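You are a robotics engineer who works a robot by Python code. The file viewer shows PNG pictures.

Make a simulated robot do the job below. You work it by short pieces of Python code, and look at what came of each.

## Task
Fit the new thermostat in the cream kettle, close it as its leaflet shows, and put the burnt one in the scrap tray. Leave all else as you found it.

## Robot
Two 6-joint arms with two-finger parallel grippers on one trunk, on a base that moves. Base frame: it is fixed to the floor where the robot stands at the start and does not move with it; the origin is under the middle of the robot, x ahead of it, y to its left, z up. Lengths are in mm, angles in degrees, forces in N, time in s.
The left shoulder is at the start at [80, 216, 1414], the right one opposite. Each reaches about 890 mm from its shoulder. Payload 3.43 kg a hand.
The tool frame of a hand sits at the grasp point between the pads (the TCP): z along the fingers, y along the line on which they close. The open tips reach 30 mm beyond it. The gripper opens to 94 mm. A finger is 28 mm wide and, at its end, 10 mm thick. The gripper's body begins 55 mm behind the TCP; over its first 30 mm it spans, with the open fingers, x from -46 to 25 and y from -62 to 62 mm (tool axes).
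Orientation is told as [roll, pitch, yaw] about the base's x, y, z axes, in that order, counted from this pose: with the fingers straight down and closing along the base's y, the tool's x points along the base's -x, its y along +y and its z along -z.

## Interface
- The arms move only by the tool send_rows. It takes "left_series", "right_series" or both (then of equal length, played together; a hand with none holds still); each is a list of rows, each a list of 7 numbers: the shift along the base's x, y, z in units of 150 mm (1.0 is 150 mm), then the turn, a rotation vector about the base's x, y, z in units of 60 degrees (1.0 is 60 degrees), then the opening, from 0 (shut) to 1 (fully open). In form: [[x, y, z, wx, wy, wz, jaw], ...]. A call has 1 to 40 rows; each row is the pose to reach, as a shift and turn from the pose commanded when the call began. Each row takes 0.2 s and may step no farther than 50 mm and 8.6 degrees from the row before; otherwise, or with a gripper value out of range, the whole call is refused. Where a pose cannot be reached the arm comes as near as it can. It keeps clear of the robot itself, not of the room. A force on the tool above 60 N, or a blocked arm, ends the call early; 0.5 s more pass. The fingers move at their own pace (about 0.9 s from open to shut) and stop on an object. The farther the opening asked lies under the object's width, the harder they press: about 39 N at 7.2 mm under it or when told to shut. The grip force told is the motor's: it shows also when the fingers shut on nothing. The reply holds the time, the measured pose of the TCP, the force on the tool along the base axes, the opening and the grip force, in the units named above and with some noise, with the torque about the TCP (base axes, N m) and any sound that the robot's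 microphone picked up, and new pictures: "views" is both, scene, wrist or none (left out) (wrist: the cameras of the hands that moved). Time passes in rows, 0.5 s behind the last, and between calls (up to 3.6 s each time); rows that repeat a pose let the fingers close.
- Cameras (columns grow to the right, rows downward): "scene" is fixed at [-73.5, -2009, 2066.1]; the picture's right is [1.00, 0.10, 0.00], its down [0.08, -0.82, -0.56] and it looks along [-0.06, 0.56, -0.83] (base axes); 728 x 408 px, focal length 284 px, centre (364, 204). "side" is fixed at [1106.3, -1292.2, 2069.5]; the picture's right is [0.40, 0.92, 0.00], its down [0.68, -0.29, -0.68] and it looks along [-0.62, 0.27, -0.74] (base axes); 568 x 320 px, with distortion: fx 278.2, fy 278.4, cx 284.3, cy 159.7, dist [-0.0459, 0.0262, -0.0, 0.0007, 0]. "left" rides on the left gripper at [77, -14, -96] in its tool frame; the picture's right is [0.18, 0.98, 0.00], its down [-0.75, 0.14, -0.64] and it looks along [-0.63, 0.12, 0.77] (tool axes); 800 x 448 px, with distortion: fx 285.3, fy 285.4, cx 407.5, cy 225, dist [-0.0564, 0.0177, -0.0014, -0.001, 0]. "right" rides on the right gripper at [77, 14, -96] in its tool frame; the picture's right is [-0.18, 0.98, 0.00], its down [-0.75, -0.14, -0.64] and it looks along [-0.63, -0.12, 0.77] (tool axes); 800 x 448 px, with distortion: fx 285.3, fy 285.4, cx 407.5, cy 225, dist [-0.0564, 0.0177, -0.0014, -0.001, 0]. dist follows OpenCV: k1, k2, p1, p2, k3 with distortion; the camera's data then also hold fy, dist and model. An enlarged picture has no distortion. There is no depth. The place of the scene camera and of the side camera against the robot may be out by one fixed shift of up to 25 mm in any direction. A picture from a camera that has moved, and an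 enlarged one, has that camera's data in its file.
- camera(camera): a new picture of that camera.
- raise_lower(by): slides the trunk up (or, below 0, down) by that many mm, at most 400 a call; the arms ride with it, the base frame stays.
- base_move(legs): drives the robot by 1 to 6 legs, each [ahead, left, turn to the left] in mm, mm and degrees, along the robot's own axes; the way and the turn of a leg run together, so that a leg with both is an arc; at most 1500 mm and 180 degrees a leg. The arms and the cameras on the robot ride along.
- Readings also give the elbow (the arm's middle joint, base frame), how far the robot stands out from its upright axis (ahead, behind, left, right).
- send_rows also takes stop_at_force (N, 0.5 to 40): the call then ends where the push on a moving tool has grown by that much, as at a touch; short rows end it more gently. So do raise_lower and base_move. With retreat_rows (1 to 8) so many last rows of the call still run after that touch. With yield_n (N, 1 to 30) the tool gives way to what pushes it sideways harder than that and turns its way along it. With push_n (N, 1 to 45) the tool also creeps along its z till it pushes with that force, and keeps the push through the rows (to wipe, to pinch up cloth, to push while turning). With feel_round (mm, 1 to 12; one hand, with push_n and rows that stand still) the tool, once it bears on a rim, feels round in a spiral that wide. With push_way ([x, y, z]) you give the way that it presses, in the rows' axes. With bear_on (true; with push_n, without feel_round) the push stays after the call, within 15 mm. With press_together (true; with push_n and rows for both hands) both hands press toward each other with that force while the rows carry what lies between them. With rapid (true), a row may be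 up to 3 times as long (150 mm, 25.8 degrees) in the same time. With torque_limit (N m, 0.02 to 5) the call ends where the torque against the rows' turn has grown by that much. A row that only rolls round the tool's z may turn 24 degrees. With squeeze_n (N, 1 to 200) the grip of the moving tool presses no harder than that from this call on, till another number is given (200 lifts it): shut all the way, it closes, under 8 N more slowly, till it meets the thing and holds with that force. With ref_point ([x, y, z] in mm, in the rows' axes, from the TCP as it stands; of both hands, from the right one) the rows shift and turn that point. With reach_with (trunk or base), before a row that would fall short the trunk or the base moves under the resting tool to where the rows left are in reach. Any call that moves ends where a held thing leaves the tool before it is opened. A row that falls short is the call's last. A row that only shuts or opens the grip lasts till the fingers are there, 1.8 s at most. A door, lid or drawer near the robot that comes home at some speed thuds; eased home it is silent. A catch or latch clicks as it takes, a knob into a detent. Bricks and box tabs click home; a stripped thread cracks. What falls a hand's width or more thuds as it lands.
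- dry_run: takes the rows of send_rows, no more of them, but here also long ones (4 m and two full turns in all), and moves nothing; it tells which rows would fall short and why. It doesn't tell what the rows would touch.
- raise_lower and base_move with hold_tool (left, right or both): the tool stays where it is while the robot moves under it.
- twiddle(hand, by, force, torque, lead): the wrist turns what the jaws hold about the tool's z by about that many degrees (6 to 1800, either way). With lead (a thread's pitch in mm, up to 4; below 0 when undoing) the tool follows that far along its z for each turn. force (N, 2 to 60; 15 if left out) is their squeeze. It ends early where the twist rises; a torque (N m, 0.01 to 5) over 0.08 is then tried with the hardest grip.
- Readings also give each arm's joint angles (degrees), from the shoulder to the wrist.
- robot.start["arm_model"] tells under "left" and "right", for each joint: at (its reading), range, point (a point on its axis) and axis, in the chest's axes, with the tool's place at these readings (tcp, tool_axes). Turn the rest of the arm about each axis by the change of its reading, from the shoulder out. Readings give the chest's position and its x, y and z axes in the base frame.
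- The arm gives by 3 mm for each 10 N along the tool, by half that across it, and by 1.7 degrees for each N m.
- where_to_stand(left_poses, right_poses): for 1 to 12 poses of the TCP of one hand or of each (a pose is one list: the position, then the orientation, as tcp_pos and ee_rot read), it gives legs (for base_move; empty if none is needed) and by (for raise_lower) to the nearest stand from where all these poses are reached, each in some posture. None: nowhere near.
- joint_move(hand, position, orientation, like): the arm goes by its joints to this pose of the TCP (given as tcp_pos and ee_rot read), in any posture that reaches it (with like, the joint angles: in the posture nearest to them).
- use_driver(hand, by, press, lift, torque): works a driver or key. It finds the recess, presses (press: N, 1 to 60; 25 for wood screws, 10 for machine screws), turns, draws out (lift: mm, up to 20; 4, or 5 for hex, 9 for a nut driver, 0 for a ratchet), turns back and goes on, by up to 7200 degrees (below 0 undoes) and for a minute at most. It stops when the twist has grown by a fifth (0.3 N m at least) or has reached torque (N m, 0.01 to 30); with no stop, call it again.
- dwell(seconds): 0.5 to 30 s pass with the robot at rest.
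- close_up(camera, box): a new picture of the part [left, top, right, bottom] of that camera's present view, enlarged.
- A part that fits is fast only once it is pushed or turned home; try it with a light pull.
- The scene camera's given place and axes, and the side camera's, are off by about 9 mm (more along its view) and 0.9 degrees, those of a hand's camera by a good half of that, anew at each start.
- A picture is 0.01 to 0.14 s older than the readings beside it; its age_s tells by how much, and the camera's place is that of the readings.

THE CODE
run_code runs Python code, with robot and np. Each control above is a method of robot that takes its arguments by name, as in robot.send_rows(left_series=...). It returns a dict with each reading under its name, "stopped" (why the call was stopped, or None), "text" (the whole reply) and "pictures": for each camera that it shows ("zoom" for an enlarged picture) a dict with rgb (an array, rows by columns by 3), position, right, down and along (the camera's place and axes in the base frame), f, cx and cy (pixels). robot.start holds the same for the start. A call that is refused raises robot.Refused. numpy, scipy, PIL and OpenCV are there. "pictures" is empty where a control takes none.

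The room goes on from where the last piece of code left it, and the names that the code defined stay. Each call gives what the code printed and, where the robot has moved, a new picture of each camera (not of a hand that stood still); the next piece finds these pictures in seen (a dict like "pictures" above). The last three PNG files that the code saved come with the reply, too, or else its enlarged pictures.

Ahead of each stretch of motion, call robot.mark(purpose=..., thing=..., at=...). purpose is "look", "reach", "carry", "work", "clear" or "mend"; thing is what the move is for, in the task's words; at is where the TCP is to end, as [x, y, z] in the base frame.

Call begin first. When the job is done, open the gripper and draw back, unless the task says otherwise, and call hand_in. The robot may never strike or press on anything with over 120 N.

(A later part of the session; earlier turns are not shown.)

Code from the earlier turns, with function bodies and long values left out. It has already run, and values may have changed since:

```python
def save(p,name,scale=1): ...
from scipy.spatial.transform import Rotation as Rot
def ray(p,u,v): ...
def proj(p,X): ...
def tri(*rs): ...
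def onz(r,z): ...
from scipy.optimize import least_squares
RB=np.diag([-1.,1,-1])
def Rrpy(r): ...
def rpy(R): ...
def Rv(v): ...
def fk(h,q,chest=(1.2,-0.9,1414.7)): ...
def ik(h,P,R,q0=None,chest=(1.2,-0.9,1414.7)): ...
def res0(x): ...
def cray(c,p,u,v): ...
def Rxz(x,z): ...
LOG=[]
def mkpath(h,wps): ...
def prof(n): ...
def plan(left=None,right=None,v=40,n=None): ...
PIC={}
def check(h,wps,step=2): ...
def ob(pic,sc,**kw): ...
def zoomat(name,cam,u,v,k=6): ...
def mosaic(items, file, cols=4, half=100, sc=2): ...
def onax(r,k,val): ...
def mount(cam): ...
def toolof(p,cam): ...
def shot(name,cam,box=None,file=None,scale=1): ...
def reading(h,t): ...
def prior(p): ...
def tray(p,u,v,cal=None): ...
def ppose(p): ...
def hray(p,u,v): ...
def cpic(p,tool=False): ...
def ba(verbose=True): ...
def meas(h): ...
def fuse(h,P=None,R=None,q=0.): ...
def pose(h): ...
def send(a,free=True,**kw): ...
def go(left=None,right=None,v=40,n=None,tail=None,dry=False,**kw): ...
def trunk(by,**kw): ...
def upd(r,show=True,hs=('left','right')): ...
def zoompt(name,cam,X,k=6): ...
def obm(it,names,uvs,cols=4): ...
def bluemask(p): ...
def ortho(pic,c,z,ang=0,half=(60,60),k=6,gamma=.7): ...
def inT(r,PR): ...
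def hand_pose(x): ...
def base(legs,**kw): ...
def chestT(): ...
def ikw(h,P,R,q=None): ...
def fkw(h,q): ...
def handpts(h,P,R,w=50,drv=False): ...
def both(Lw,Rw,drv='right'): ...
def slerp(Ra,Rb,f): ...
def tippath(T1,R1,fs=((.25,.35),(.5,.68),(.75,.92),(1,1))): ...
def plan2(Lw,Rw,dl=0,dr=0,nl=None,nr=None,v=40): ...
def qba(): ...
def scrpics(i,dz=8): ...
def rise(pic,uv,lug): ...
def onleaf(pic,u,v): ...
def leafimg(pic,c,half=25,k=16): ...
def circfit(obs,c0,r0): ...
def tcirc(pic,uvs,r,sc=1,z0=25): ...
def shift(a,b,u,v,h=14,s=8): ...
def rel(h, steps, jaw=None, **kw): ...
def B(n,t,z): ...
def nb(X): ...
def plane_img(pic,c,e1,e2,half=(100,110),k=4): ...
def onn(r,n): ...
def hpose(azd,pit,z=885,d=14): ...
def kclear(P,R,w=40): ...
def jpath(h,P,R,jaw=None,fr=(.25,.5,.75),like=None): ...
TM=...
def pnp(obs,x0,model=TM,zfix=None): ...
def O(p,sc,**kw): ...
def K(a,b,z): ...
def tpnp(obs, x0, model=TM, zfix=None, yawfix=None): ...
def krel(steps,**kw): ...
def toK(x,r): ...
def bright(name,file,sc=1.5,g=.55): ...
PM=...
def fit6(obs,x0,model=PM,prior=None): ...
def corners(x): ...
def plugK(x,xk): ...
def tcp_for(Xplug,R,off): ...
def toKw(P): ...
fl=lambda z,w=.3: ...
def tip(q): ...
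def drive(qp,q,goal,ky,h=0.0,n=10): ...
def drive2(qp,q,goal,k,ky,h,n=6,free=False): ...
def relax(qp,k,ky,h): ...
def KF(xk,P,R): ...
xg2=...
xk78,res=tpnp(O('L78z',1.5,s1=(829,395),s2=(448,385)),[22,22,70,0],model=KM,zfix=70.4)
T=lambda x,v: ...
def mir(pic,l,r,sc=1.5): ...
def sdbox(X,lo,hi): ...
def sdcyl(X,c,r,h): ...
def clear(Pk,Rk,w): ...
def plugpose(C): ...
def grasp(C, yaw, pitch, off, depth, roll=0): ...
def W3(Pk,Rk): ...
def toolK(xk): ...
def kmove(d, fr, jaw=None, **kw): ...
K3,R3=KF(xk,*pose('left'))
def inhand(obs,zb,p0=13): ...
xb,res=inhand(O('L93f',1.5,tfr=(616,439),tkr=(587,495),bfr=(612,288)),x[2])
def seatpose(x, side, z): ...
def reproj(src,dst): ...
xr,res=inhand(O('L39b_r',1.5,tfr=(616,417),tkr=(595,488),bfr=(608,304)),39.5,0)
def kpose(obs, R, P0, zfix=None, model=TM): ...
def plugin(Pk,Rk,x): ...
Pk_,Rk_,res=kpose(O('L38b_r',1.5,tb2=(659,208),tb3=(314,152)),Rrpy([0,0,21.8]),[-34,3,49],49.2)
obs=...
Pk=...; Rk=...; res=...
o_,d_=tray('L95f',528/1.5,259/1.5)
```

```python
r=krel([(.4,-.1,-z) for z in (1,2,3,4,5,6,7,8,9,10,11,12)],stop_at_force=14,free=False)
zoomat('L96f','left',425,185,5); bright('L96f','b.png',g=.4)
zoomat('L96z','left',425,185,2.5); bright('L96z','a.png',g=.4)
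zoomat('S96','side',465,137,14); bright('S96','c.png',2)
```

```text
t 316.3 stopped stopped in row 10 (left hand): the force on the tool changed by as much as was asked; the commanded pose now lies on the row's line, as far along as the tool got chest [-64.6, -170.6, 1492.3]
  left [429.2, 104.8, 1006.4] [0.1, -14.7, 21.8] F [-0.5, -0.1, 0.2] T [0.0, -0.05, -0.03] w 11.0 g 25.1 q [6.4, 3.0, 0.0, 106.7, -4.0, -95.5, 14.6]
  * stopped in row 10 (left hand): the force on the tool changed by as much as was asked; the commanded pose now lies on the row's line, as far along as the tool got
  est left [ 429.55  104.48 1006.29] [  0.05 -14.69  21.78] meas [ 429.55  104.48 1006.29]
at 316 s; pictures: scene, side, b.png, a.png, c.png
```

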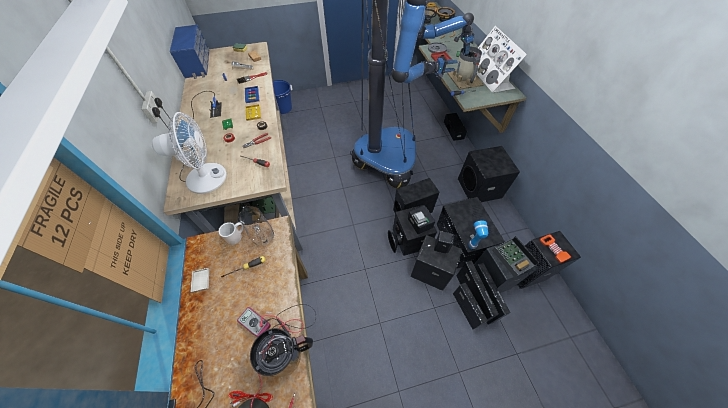

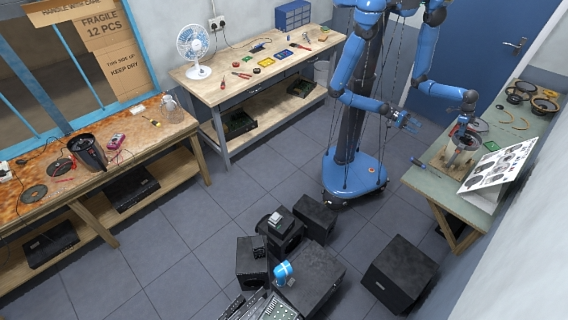

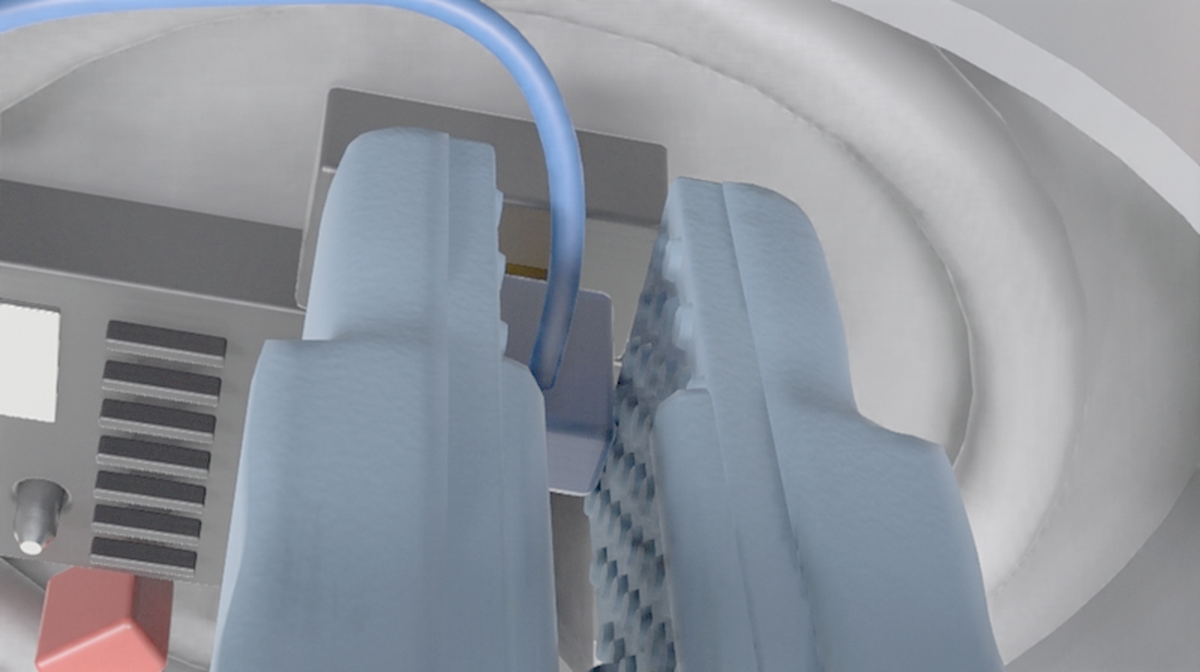

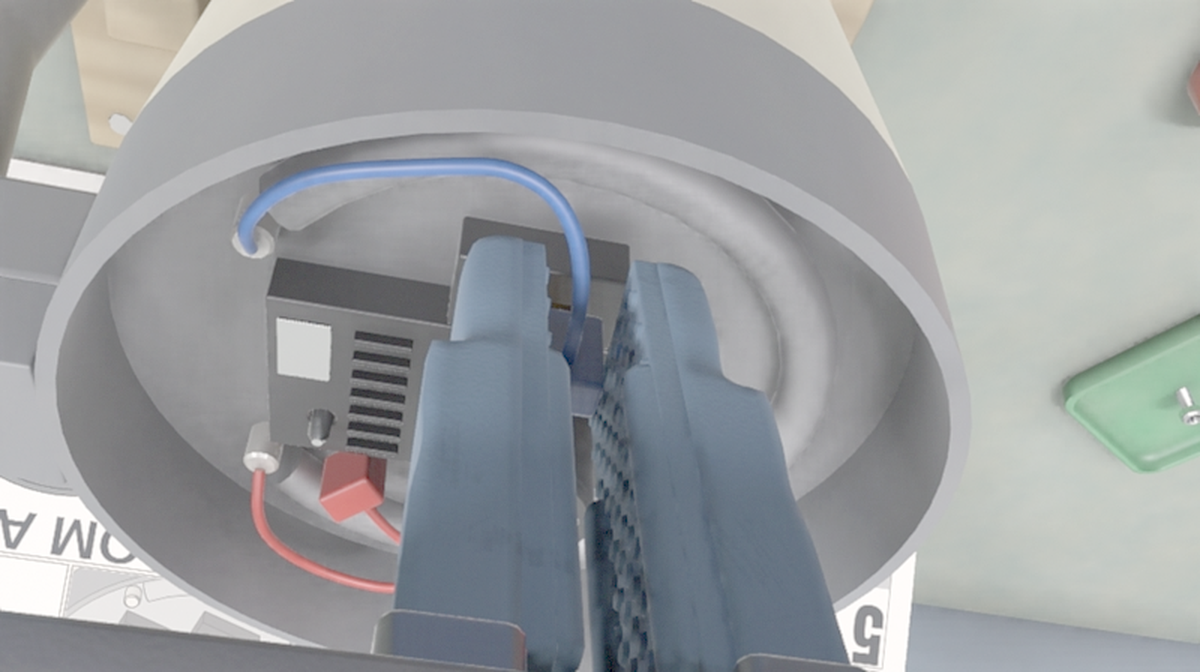

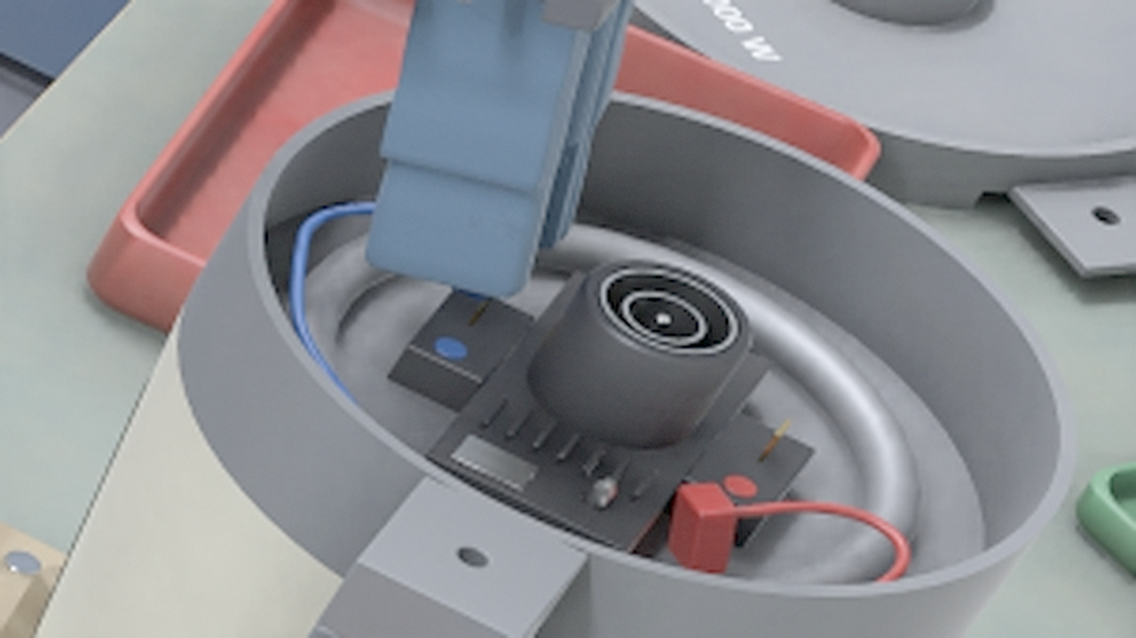

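```python
xk91=np.array([-27.2,29.45,62.7,10.3]); xk93=np.array([-28.73,27.09,42.,9.29])
def kr(xk,p,uv): return toK(xk,tray(p,(uv[0]+.5)/1.5-.5,(uv[1]+.5)/1.5-.5))
A=dict(tfl=(425,256),tfr=(498,298),tkl=(406,293),tkr=(481,336),bfl=(452,199),bfr=(523,241))
Bq=dict(tfl=(490,349),tfr=(624,393),tkl=(463,402),tkr=(592,449),bfl=(513,229),bfr=(638,272))
Cq=dict(tfl=(561,283),tfr=(721,389),tkl=(497,378),tkr=(653,488),bfl=(586,179),bfr=(738,286))
Dq=dict(tfr=(610,449),tkr=(573,501),bfl=(487,256),bfr=(625,302))
for n in A:
    rs=[kr(xg2,'L89z',A[n]),kr(xk91,'L91f',Bq[n]),kr(xk78,'L78b',Cq[n])]+([kr(xk93,'L92f',Dq[n])] if n in Dq else [])
    print(n,tri(*rs),tri(*rs[1:3]))
print('post',tri(kr(xg2,'L89z',(294,217)),kr(xk91,'L91f',(267,300)),kr(xk78,'L78b',(237,217)),kr(xk93,'L93f',(218,339))))
obs=O('L96f',1.5,tb2=(667,146),tc3=(319,168),tb3=(329,87),s2=(31,548))+O('L96z',1.5,tc4=(266,295),tb4=(275,258))
Pk,Rk,res=kpose(obs,pose('left')[1],[-44,3,53]); print(Pk,res,plugin(Pk,Rk,xb))
ims=[zoomat('_s','side',464,137,24)['rgb'].astype(float) for _ in range(6)]; PIC['S96b']=dict(PIC['_s']); PIC['S96b']['rgb']=np.mean(ims,0); bright('S96b','c.png',2,g=.5)
```

```text
tfl (array([-31.3, -27.6,  18.1]), [0.2, 0.2, 0.2]) (array([-31.2, -27.6,  17.8]), [0.2, 0.2])
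tfr (array([-28.5, -17.5,  20.6]), [0.4, 0.5, 0.1, 0.3]) (array([-28. , -17.1,  19. ]), [0.1, 0.1])
tkl (array([-25.4, -29.8,  16.2]), [0.2, 0.1, 0.1]) (array([-25.4, -29.7,  16.1]), [0.1, 0.1])
tkr (array([-22. , -19.4,  18.2]), [0.1, 0.3, 0.1, 0.3]) (array([-21.7, -19.2,  17.3]), [0.0, 0.0])
bfl (array([-34.6, -25.8,   4.3]), [0.2, 0.3, 0.0, 0.4]) (array([-34.5, -25.7,   3.4]), [0.1, 0.1])
bfr (array([-31.1, -15.3,   5. ]), [0.1, 0.3, 0.0, 0.2]) (array([-31. , -15.1,   4.1]), [0.1, 0.1])
post (array([-29.1, -46.2,   7.3]), [0.1, 0.7, 0.3, 0.6])
[-44.52   3.59  52.71] [0.22 0.23 0.24 0.16 0.48 0.11] (array([-29.9 ,   3.98,  14.71]), array([ 0. , -0.2,  0.6]))
at 316 s; pictures: c.png
```

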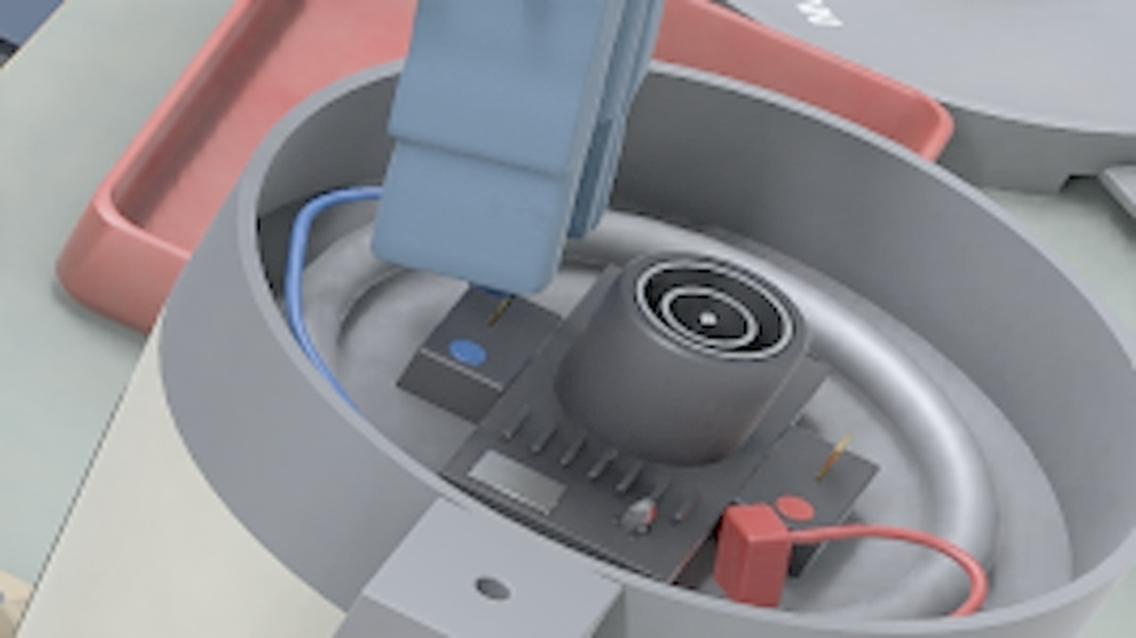

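```python
obsP=O('L96f',1.5,tfr=(616,438),tkr=(587,496),bfr=(612,293))
xb,res=fit6(obsP,xb,prior=lambda x:[x[3],x[5],2*((Pk+Rk@x[:3])[2]-17.65)]); print(xb,res,plugin(Pk,Rk,xb))
```

```text
[-2.9   0.   37.01  0.02 11.9  -0.04] [0.24 0.37 0.13] (array([-32.34,   3.75,  17.65]), array([ 0.1, -2.8,  0.6]))
at 316 s; pictures: none, as the robot has not moved
```

```python
def plugmove(x,d,rot=(0,0,0)):
    P,R=pose('left'); M=R3()@RB.T; Rn=Rv(M@np.array(rot,float))@R; return P+R@x[:3]+M@np.array(d,float)-Rn@x[:3],Rn
robot.mark(purpose='mend',thing='blue plug',at=plugmove(xb,(3.5,.3,-8),(0,3.2,-.5))[0].tolist())
r=go(left=[(*plugmove(xb,(.3,0,1.8),(0,.5,0)),0),(*plugmove(xb,(3.5,.3,1.8),(0,3.2,-.5)),0)],n=4)
zoomat('L97f','left',425,185,5); bright('L97f','b.png',g=.4)
zoomat('L97z','left',425,185,2.5); bright('L97z','a.png',g=.4)
def sideavg(name,u=464,v=137):
    ims=[zoomat('_s','side',u,v,16)['rgb'].astype(float) for _ in range(4)]; PIC[name]=dict(PIC['_s']); PIC[name]['rgb']=np.mean(ims,0); bright(name,'c.png',2,g=.5)
sideavg('S97')
```

```text
t 317.6 stopped None chest [-63.4, -169.8, 1492.0]
  left [434.8, 107.7, 1006.8] [0.2, -11.5, 21.3] F [0.6, -0.5, -0.3] T [-0.03, 0.02, 0.0] w 11.0 g 25.7 q [7.2, 5.6, 0.0, 104.2, -3.1, -98.6, 13.5]
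  est left [ 434.56  106.91 1007.62] [  0.1  -11.52  21.28] meas [ 434.61  106.95 1006.6 ]
at 318 s; pictures: scene, left, side, b.png, a.png, c.png
```

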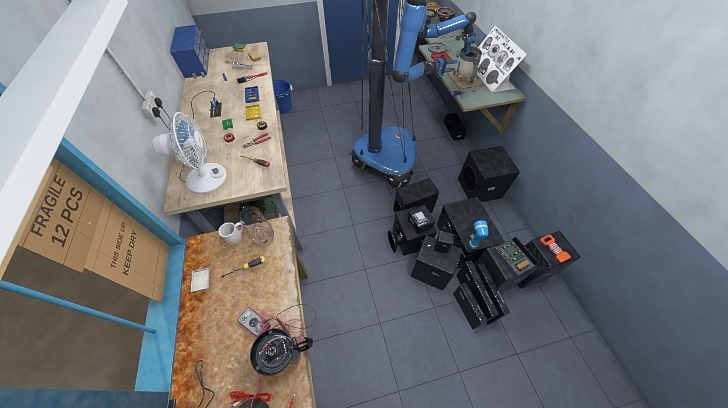

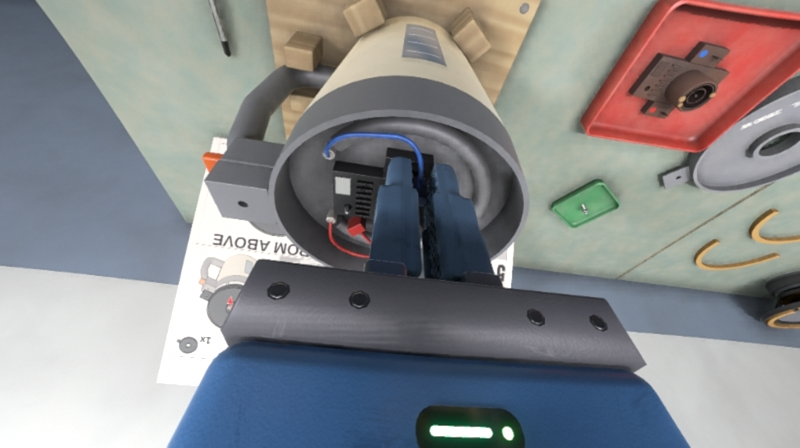

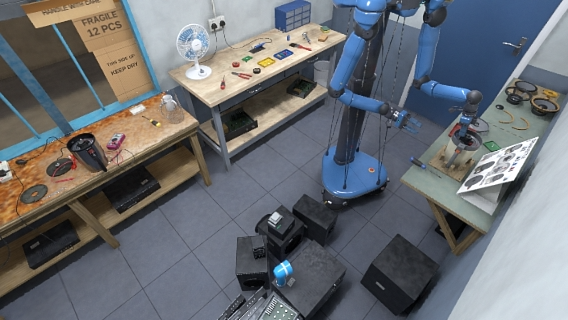

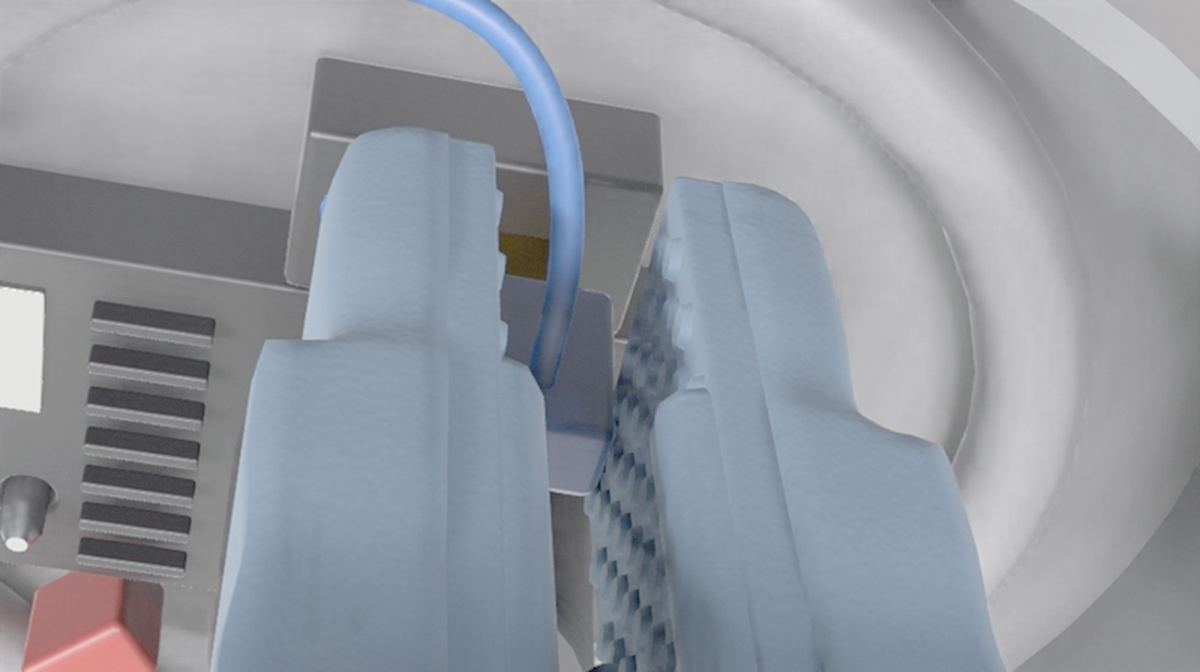

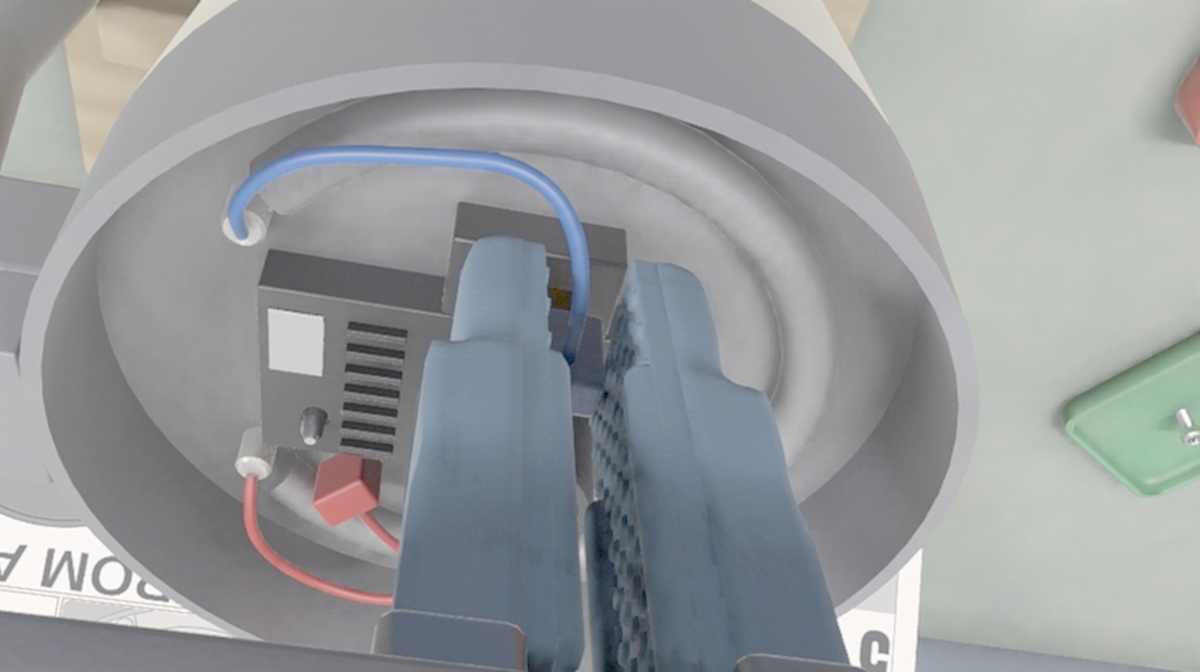

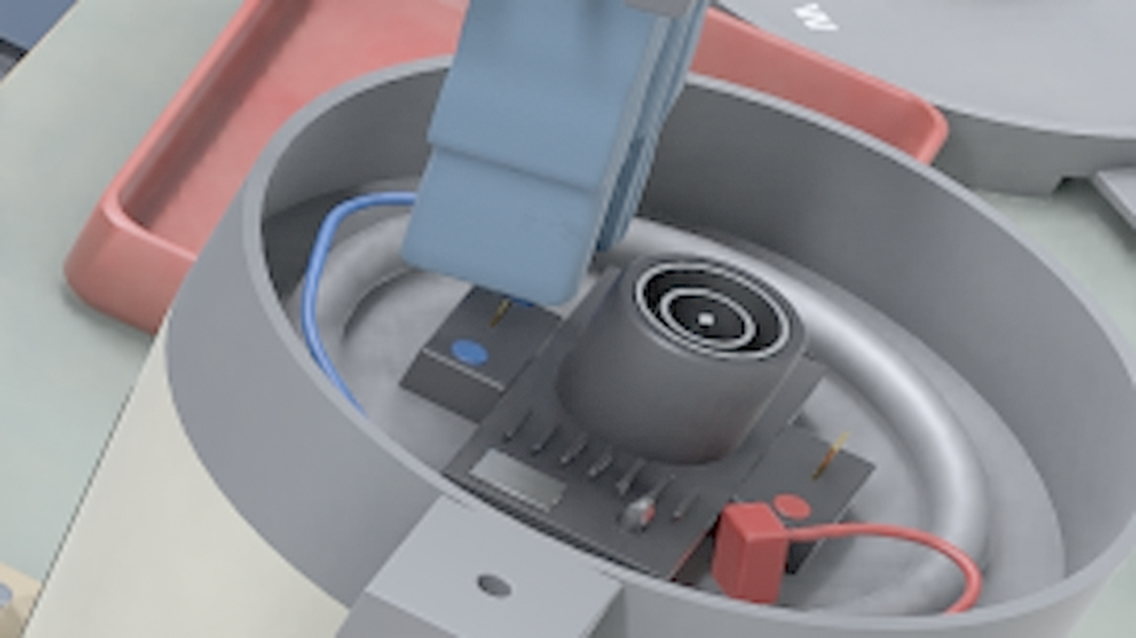

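```python
obs=O('L97f',1.5,tc2=(663,190),tb2=(659,114),tc3=(308,133),tb3=(318,56),s2=(16,545))+O('L97z',1.5,tc4=(258,285),tb4=(268,249))
Pk,Rk,res=kpose(obs,pose('left')[1],[-40,3,53]); print(Pk,res,plugin(Pk,Rk,xb))
Pk2,Rk2=seatpose(xb,-1,9.6); print(clear(Pk2,Rk2,11),clear(Pk2,Rk2,18))
```

```text
[-38.82   4.88  53.2 ] [0.17 0.07 0.22 0.19 0.26 0.39 0.12] (array([-28.59,   4.96,  17.52]), array([0.1, 0.4, 0.1]))
{'boss': 4.0, 'body': 5.6, 'ribs': 11.6, 'tab': 2.3, 'stud': 19.3, 'post': 31.1, 'wall': 18.3, 'low': 13.0} {'boss': 4.6, 'body': 5.6, 'ribs': 9.8, 'tab': 5.8, 'stud': 18.3, 'post': 27.7, 'wall': 17.0, 'low': 13.0}
at 318 s; pictures: none, as the robot has not moved
```

```python
robot.mark(purpose='work',thing='blue plug',at=(pose('left')[0]-[0,0,8]).tolist())
r=krel([(-.3,-.7,-z) for z in (0,.8,1.8,3,4.2,5.4,6.5,7.5,8.3)],stop_at_force=4,free=False)
zoomat('L98f','left',425,185,5); bright('L98f','b.png',g=.4)
zoomat('L98z','left',425,185,2.5); bright('L98z','a.png',g=.4)
sideavg('S98')
```

```text
t 319.5 stopped None chest [-63.9, -169.9, 1492.0]
  left [436.4, 107.8, 1000.3] [0.3, -11.5, 21.3] F [-0.6, 0.2, 2.1] T [-0.01, -0.01, 0.03] w 11.0 g 25.1 q [7.0, 5.4, 0.0, 103.2, -3.1, -97.5, 13.7]
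  est left [434.54 106.15 999.32] [  0.1  -11.52  21.28] meas [ 435.34  107.77 1000.07]
at 320 s; pictures: scene, left, side, b.png, a.png, c.png
```

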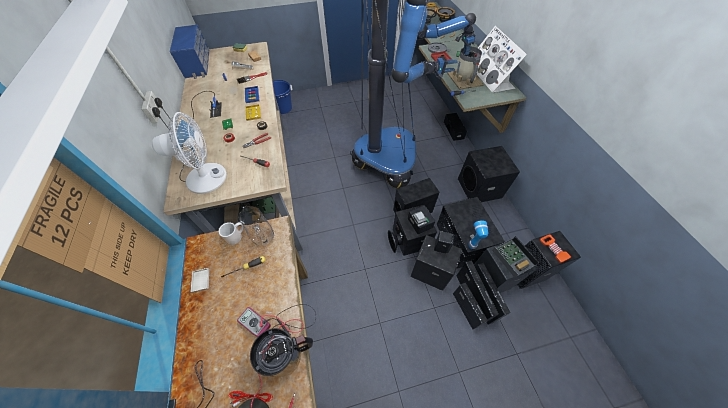

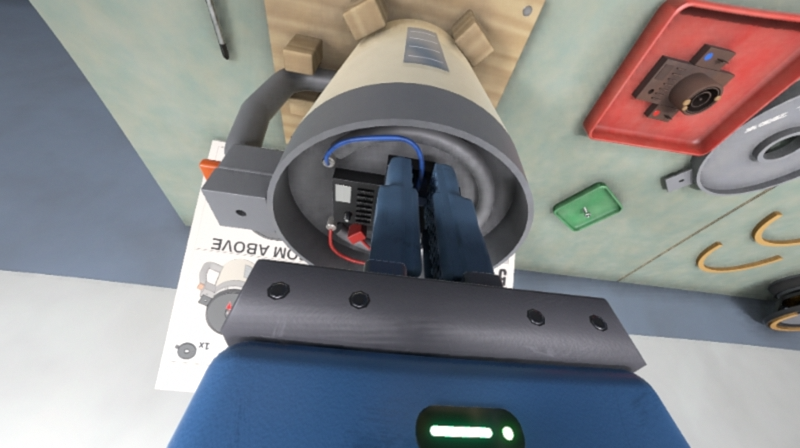

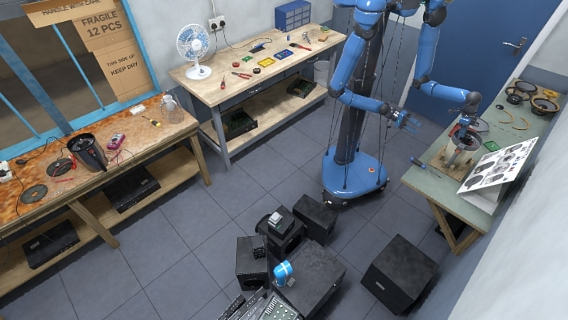

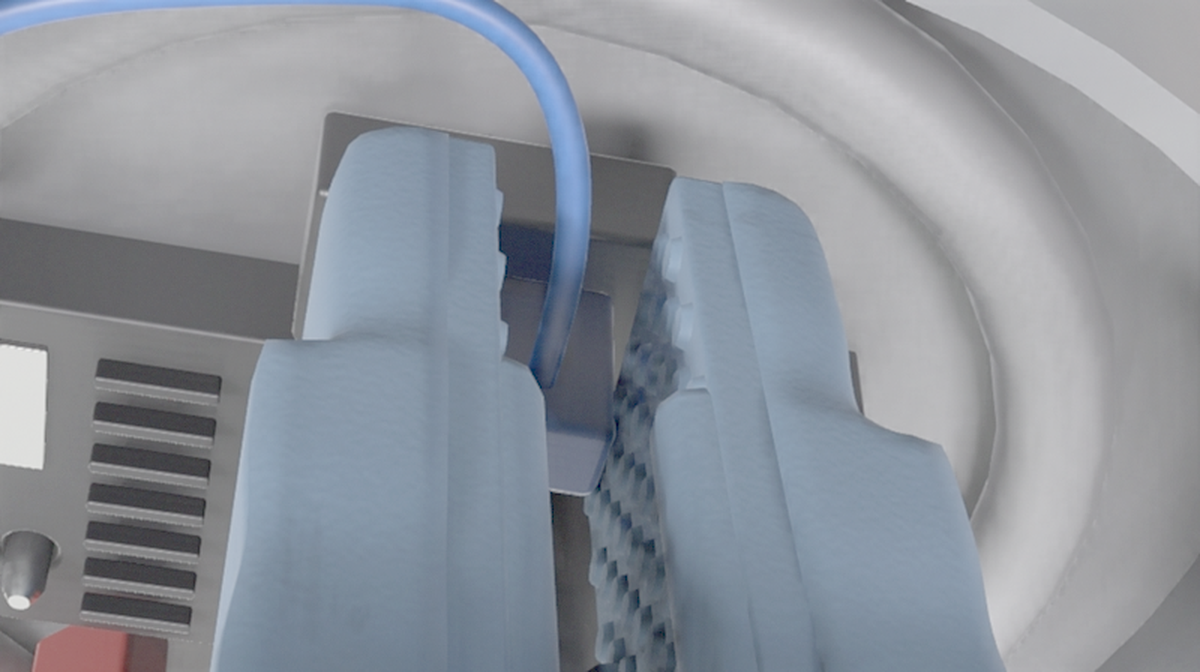

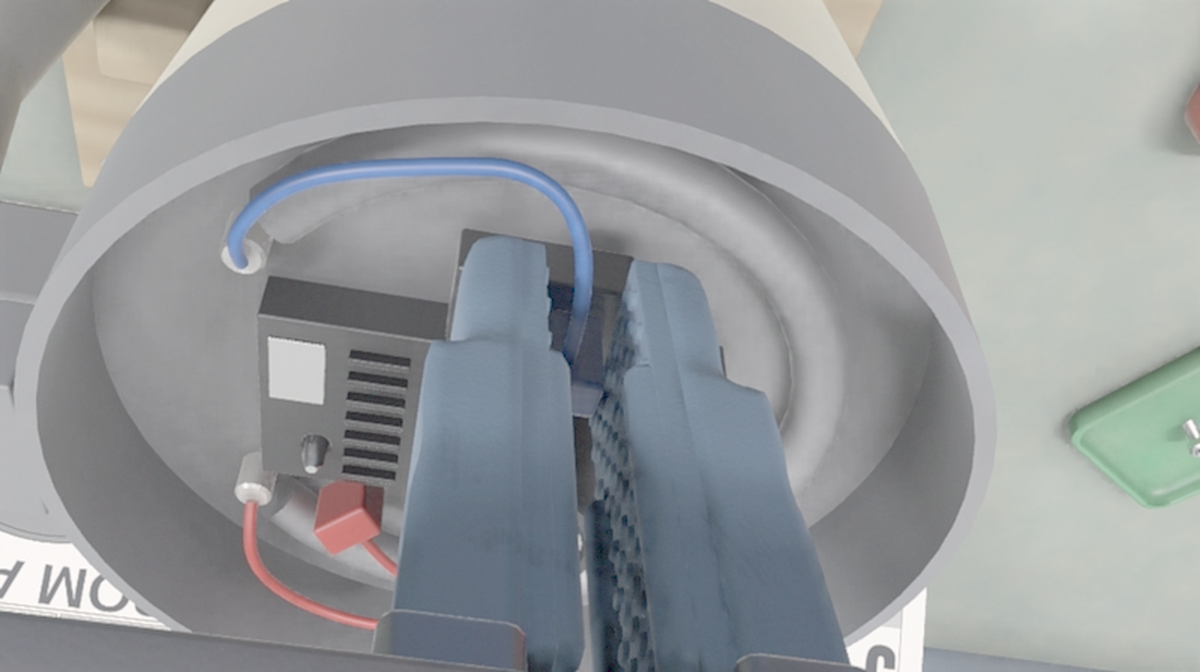

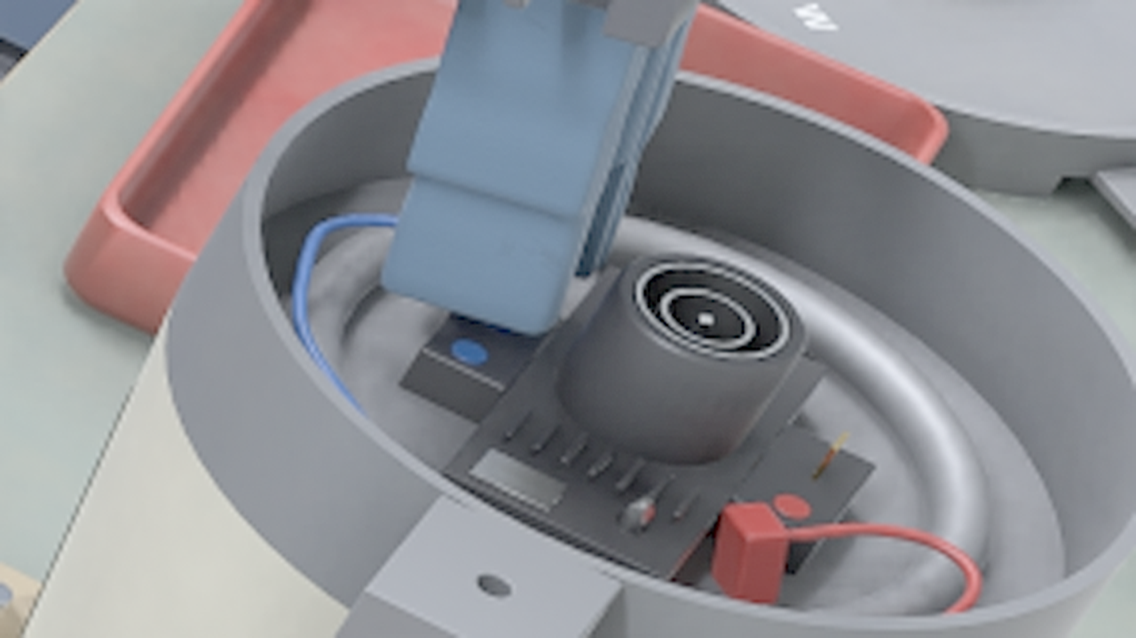

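```python
r=krel([(0,0,-z) for z in (1,2,3,4,5,6,7,8,9)],stop_at_force=13,free=False)
zoomat('L99f','left',425,185,5); bright('L99f','b.png',g=.4)
```

```text
t 321.9 stopped stopped in row 9 (left hand): the force on the tool changed by as much as was asked; the commanded pose now lies on the row's line, as far along as the tool got chest [-64.3, -171.3, 1492.0]
  left [435.3, 105.6, 1000.1] [0.3, -11.6, 21.3] F [0.6, 0.1, 0.2] T [0.03, -0.03, -0.02] w 11.0 g 24.7 q [7.0, 5.4, 0.0, 103.0, -3.1, -97.2, 13.7]
  * heard: snap
  * stopped in row 9 (left hand): the force on the tool changed by as much as was asked; the commanded pose now lies on the row's line, as far along as the tool got
  est left [435.08 106.17 999.25] [  0.34 -11.57  21.23] meas [435.08 106.17 999.25]
at 322 s; pictures: scene, side, b.png
```

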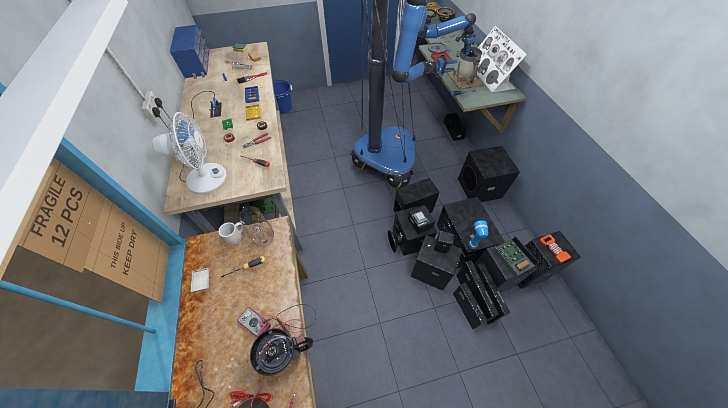

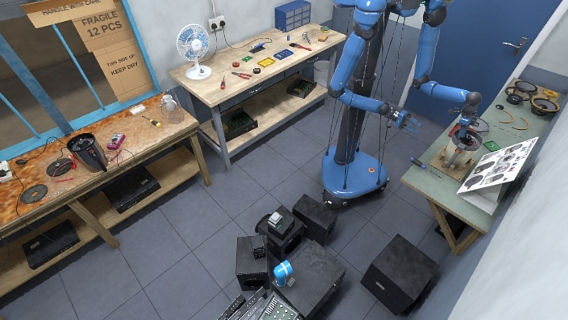

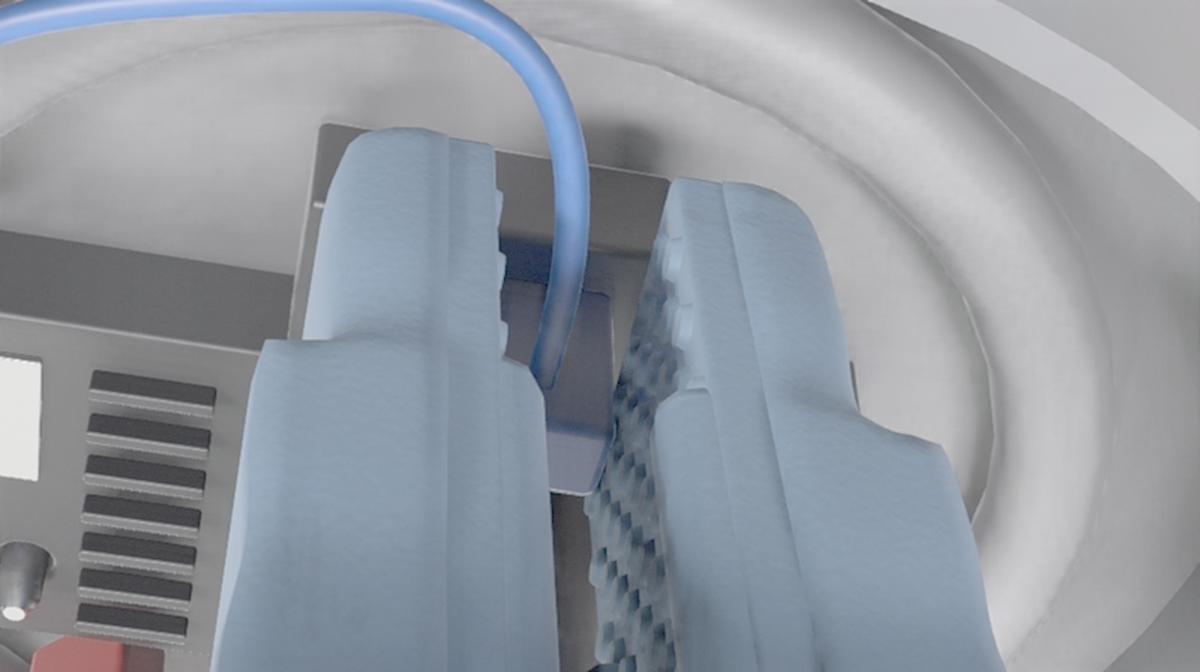

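```python
r=krel([(0,0,1.1),(0,0,1.1),(0,0,1.1)],free=False)
zoomat('L100f','left',425,185,5); bright('L100f','b.png',g=.4); print(shift('L99f','L100f',100,290),shift('L99f','L100f',390,290))
# red plug from several views (kettle frame)
V={}
V['L83r']=toolK(np.array([21.05,34.19,72.28,-19.96]))
V['L94f']=V['L94z']=kpose(O('L94f',1.5,tc2=(678,157),tb2=(676,81),tc3=(335,100),tb3=(343,23),s2=(49,487))+O('L94z',1.5,tc4=(277,262),tb4=(286,228),tb1=(717,300)),Rrpy([0,-14.46,21.7]),[-44,3,59])[:2]
def fitK(obs,x0):
    def f(x):
        out=[]
        for n,p,u,v in obs:
            o,d=tray(p,u,v); Pk,Rk=V[p]; out+=list(np.cross(x[:3]+Rv(x[3:])@PM[n]-Pk-Rk@o,Rk@d))
        return out
    s=least_squares(f,x0); return s.x,np.linalg.norm(s.fun.reshape(-1,3),axis=1)
obsR=O('L83r',1.5,tfl=(392,382),tfr=(551,348),tkl=(405,481),tkr=(562,446),bfl=(349,344),bfr=(491,314))+O('L94f',1.5,tfl=(51,604),tfr=(145,561),tkl=(86,653),tkr=(184,609))
x,res=fitK(obsR,[30,-27,2,0,-15,38]); print(x,res); RPC={n:x[:3]+Rv(x[3:])@v for n,v in PM.items()}; print(RPC)
for yaw,pitch,off,dep,roll in [(38,0,7,6,0),(30,0,7,6,0),(30,0,7.5,6.5,0),(26,0,7.5,6.5,0),(30,0,7.5,6,-4)]:
    Pk,Rk,wd=grasp(RPC,yaw,pitch,off,dep,roll); print('red',yaw,pitch,off,Pk,round(wd,1),clear(Pk,Rk,17.5))
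```

```text
t 322.5 stopped None chest [-64.1, -171.2, 1492.1]
  left [435.3, 105.6, 1000.1] [0.2, -11.6, 21.3] F [0.5, 0.4, 0.0] T [0.0, 0.02, 0.01] w 11.0 g 25.2 q [7.0, 5.4, 0.0, 103.0, -3.1, -97.2, 13.7]
  * left_mean force: [-0.23, 0.15, 0.56]
  * right_mean force: [0.08, -0.19, 0.12]
  est left [ 435.08  106.17 1000.35] [  0.34 -11.57  21.23] meas [435.08 106.16 999.24]
(np.float64(0.2), np.float64(0.0), 1.0) (np.float64(0.0), np.float64(0.0), 1.0)
[ 31.11 -26.87   2.42  -8.18 -17.75  37.55] [0.25 0.3  0.4  0.28 0.08 0.12 0.35 0.23 0.42 0.13]
{'tfl': array([ 26.81, -32.69,  17.22]), 'tfr': array([ 20.53, -24.13,  14.75]), 'tkl': array([ 31.75, -28.6 ,  18.79]), 'tkr': array([ 25.47, -20.05,  16.32]), 'bfl': array([ 31.78, -33.19,   2.87]), 'bfr': array([ 25.5 , -24.63,   0.39]), 'bkl': array([ 36.72, -29.11,   4.44]), 'bkr': array([ 30.44, -20.55,   1.96])}
red 38 0 7 [ 32.07 -22.59  40.77] 12.1 {'boss': 3.3, 'body': 1.2, 'ribs': -0.2, 'tab': 1.3, 'stud': 8.7, 'post': 1.8, 'wall': 10.7, 'low': 10.8}
red 30 0 7 [ 32.49 -23.37  40.77] 12.8 {'boss': 2.4, 'body': 1.2, 'ribs': -0.2, 'tab': 3.7, 'stud': 10.2, 'post': 1.8, 'wall': 9.4, 'low': 10.8}
red 30 0 7.5 [ 32.94 -23.16  40.27] 12.9 {'boss': 2.5, 'body': 0.7, 'ribs': -0.1, 'tab': 3.7, 'stud': 10.6, 'post': 1.3, 'wall': 9.1, 'low': 10.3}
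red 26 0 7.5 [ 33.13 -23.58  40.27] 13.1 {'boss': 2.3, 'body': 0.7, 'ribs': 0.7, 'tab': 4.7, 'stud': 11.4, 'post': 1.3, 'wall': 8.6, 'low': 10.3}
red 30 0 7.5 [ 31.98 -21.49  40.74] 12.4 {'boss': 1.2, 'body': -0.1, 'ribs': -0.3, 'tab': 3.3, 'stud': 10.5, 'post': 2.8, 'wall': 9.0, 'low': 9.5}
at 323 s; pictures: scene, side, b.png
```

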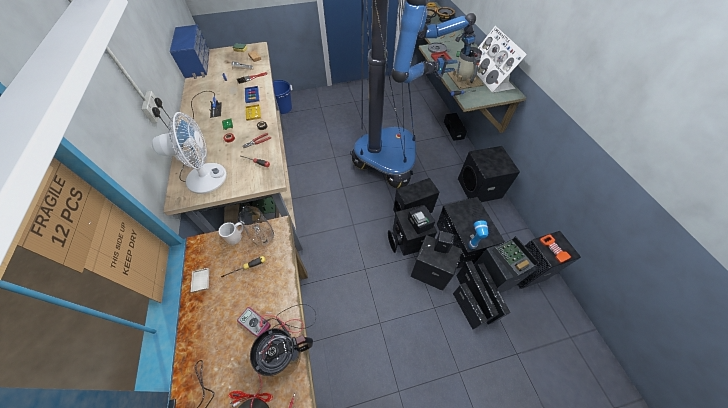

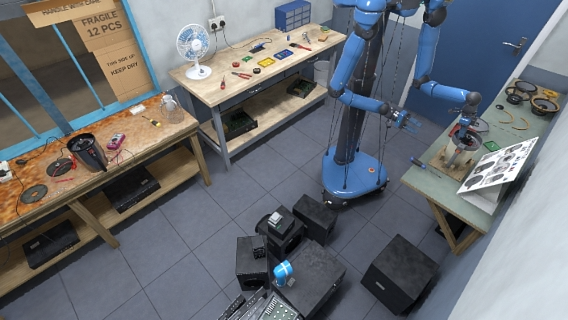

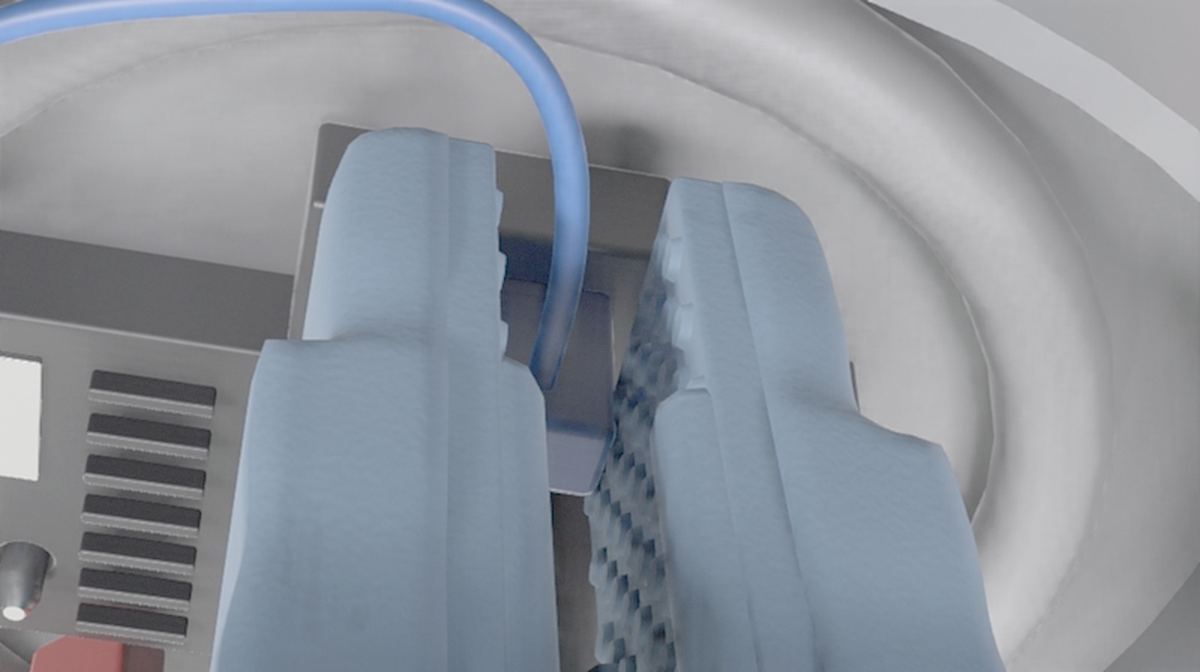

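```python
r=krel([(0,0,1.4),(0,0,1.4),(0,0,1.4)],free=False)
zoomat('L101f','left',425,185,5); print(shift('L99f','L101f',100,290),shift('L99f','L101f',390,290))
```

```text
t 323.2 stopped None chest [-64.1, -171.4, 1492.1]
  left [433.9, 106.7, 1001.0] [0.2, -11.6, 21.3] F [1.4, -0.4, 1.0] T [0.0, -0.04, 0.03] w 11.0 g 25.2 q [7.0, 5.3, 0.0, 103.3, -3.1, -97.4, 13.7]
  * left_mean force: [0.88, 0.09, 0.51]
  * right_mean force: [0.05, -0.09, 0.19]
  * heard: pop
  est left [ 435.08  106.17 1001.75] [  0.34 -11.57  21.23] meas [ 433.92  106.7  1000.45]
(np.float64(7.0), np.float64(-4.8), 1.0) (np.float64(0.0), np.float64(0.0), 1.0)
at 323 s; pictures: scene, side, 799_zoom.png
```

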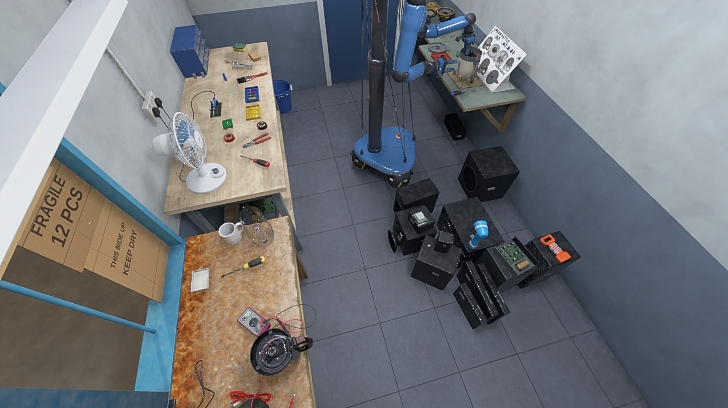

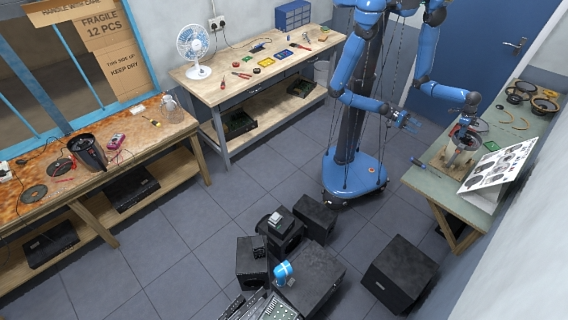

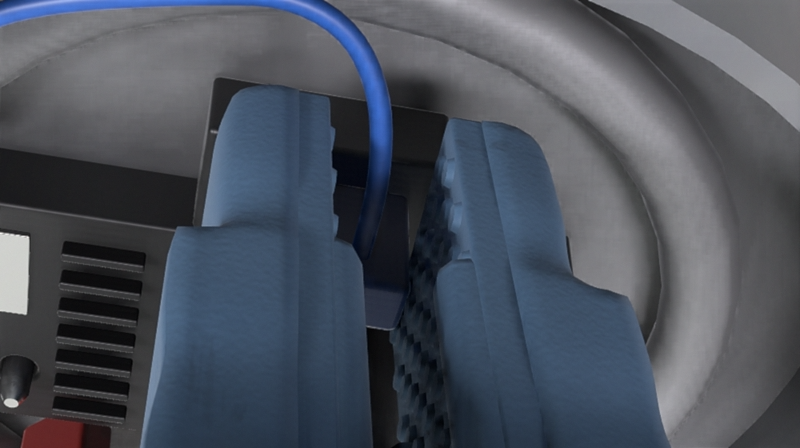

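```python
print('ribs',shift('L99f','L101f',100,290,s=12),'label',shift('L99f','L101f',30,240,h=10,s=12),'wing',shift('L99f','L101f',215,85,h=8,s=12),'rim',shift('L99f','L101f',700,60,s=12))
zoomat('L101z','left',425,185,2.5); bright('L101z','a.png',g=.4); bright('L101f','b.png',g=.4)
for n,(u,v) in dict(post=(165,322),stud=(208,305),label=(200,245),ribs=(248,270),bpost=(160,172),redplug=(230,350)).items(): print(n,shift('L98z','L101z',u,v,h=10))
for r_ in LOG:
    if 'heard' in r_['text']: print(r_['time'],[l for l in r_['text'].split('\n') if 'heard' in l],r_['stopped'])
print(LOG[-1]['text'])
```

```text
ribs (np.float64(7.0), np.float64(-4.8), 1.0) label (np.float64(2.0), np.float64(-5.6), 1.0) wing (np.float64(1.2), np.float64(-4.6), 1.0) rim (np.float64(-6.0), np.float64(-7.0), 1.0)
post (np.float64(-0.2), np.float64(0.6), 1.0)
stud (np.float64(-0.6), np.float64(0.8), 0.98)
label (np.float64(-4.2), np.float64(0.4), 0.36)
ribs (np.float64(-1.8), np.float64(0.8), 0.99)
bpost (np.float64(-1.0), np.float64(1.4), 0.98)
redplug (np.float64(-1.4), np.float64(1.0), 1.0)
208.6 ['heard: pop'] None
227.5 ['heard: pop'] None
235.1 ['heard: pop, pop'] None
241.0 ['heard: snap'] stopped in row 7 (left hand): the force on the tool changed by as much as was asked; the commanded pose now lies on the row's line, as far along as the tool got
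242.5 ['heard: pop'] None
302.2 ['heard: snap'] stopped in row 10 (left hand): the force on the tool changed by as much as was asked; the commanded pose now lies on the row's line, as far along as the tool got
321.9 ['heard: snap'] stopped in row 9 (left hand): the force on the tool changed by as much as was asked; the commanded pose now lies on the row's line, as far along as the tool got
323.2 ['heard: pop'] None
time: 323.2
left_tcp_pos: [433.9, 106.7, 1001.0]
left_ee_rot: [0.2, -11.6, 21.3]
left_contact_force: [1.4, -0.4, 1.0]
left_mean force: [0.88, 0.09, 0.51]
left_torque: [0.0, -0.04, 0.03]
left_width: 11.0
left_grip_force: 25.2
left_joint angles: [7.0, 5.3, 0.0, 103.3, -3.1, -97.4, 13.7]
left_elbow: [85.5, 52.4, 1135.6]
right_tcp_pos: [307.2, -140.7, 1016.7]
right_ee_rot: [-86.1, -0.5, 110.4]
right_contact_force: [0.3, -0.1, 0.3]
right_mean force: [0.05, -0.09, 0.19]
right_torque: [0.02, -0.01, 0.02]
right_width: 44.1
right_grip_force: 0.1
right_joint angles: [-60.2, -21.7, 0.0, 98.1, -100.1, -40.3, 17.1]
right_elbow: [-36.8, -471.9, 1140.1]
left joints allow a turn about the tool's z of: [180.0, -150.0]
trunk travel left (down, up): [-824.0, 16.0]
robot x, y, heading: [-65.9, -172.1, 0.2]
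stands out: [535.0, 396.0, 340.0, 377.0]
chest position: [-64.1, -171.4, 1492.1]
chest axes: [[1.0, -0.0017, -0.0001], [0.0017, 1.0, 0.0001], [0.0001, -0.0001, 1.0]]
heard: pop
at 323 s; pictures: a.png, b.png
```

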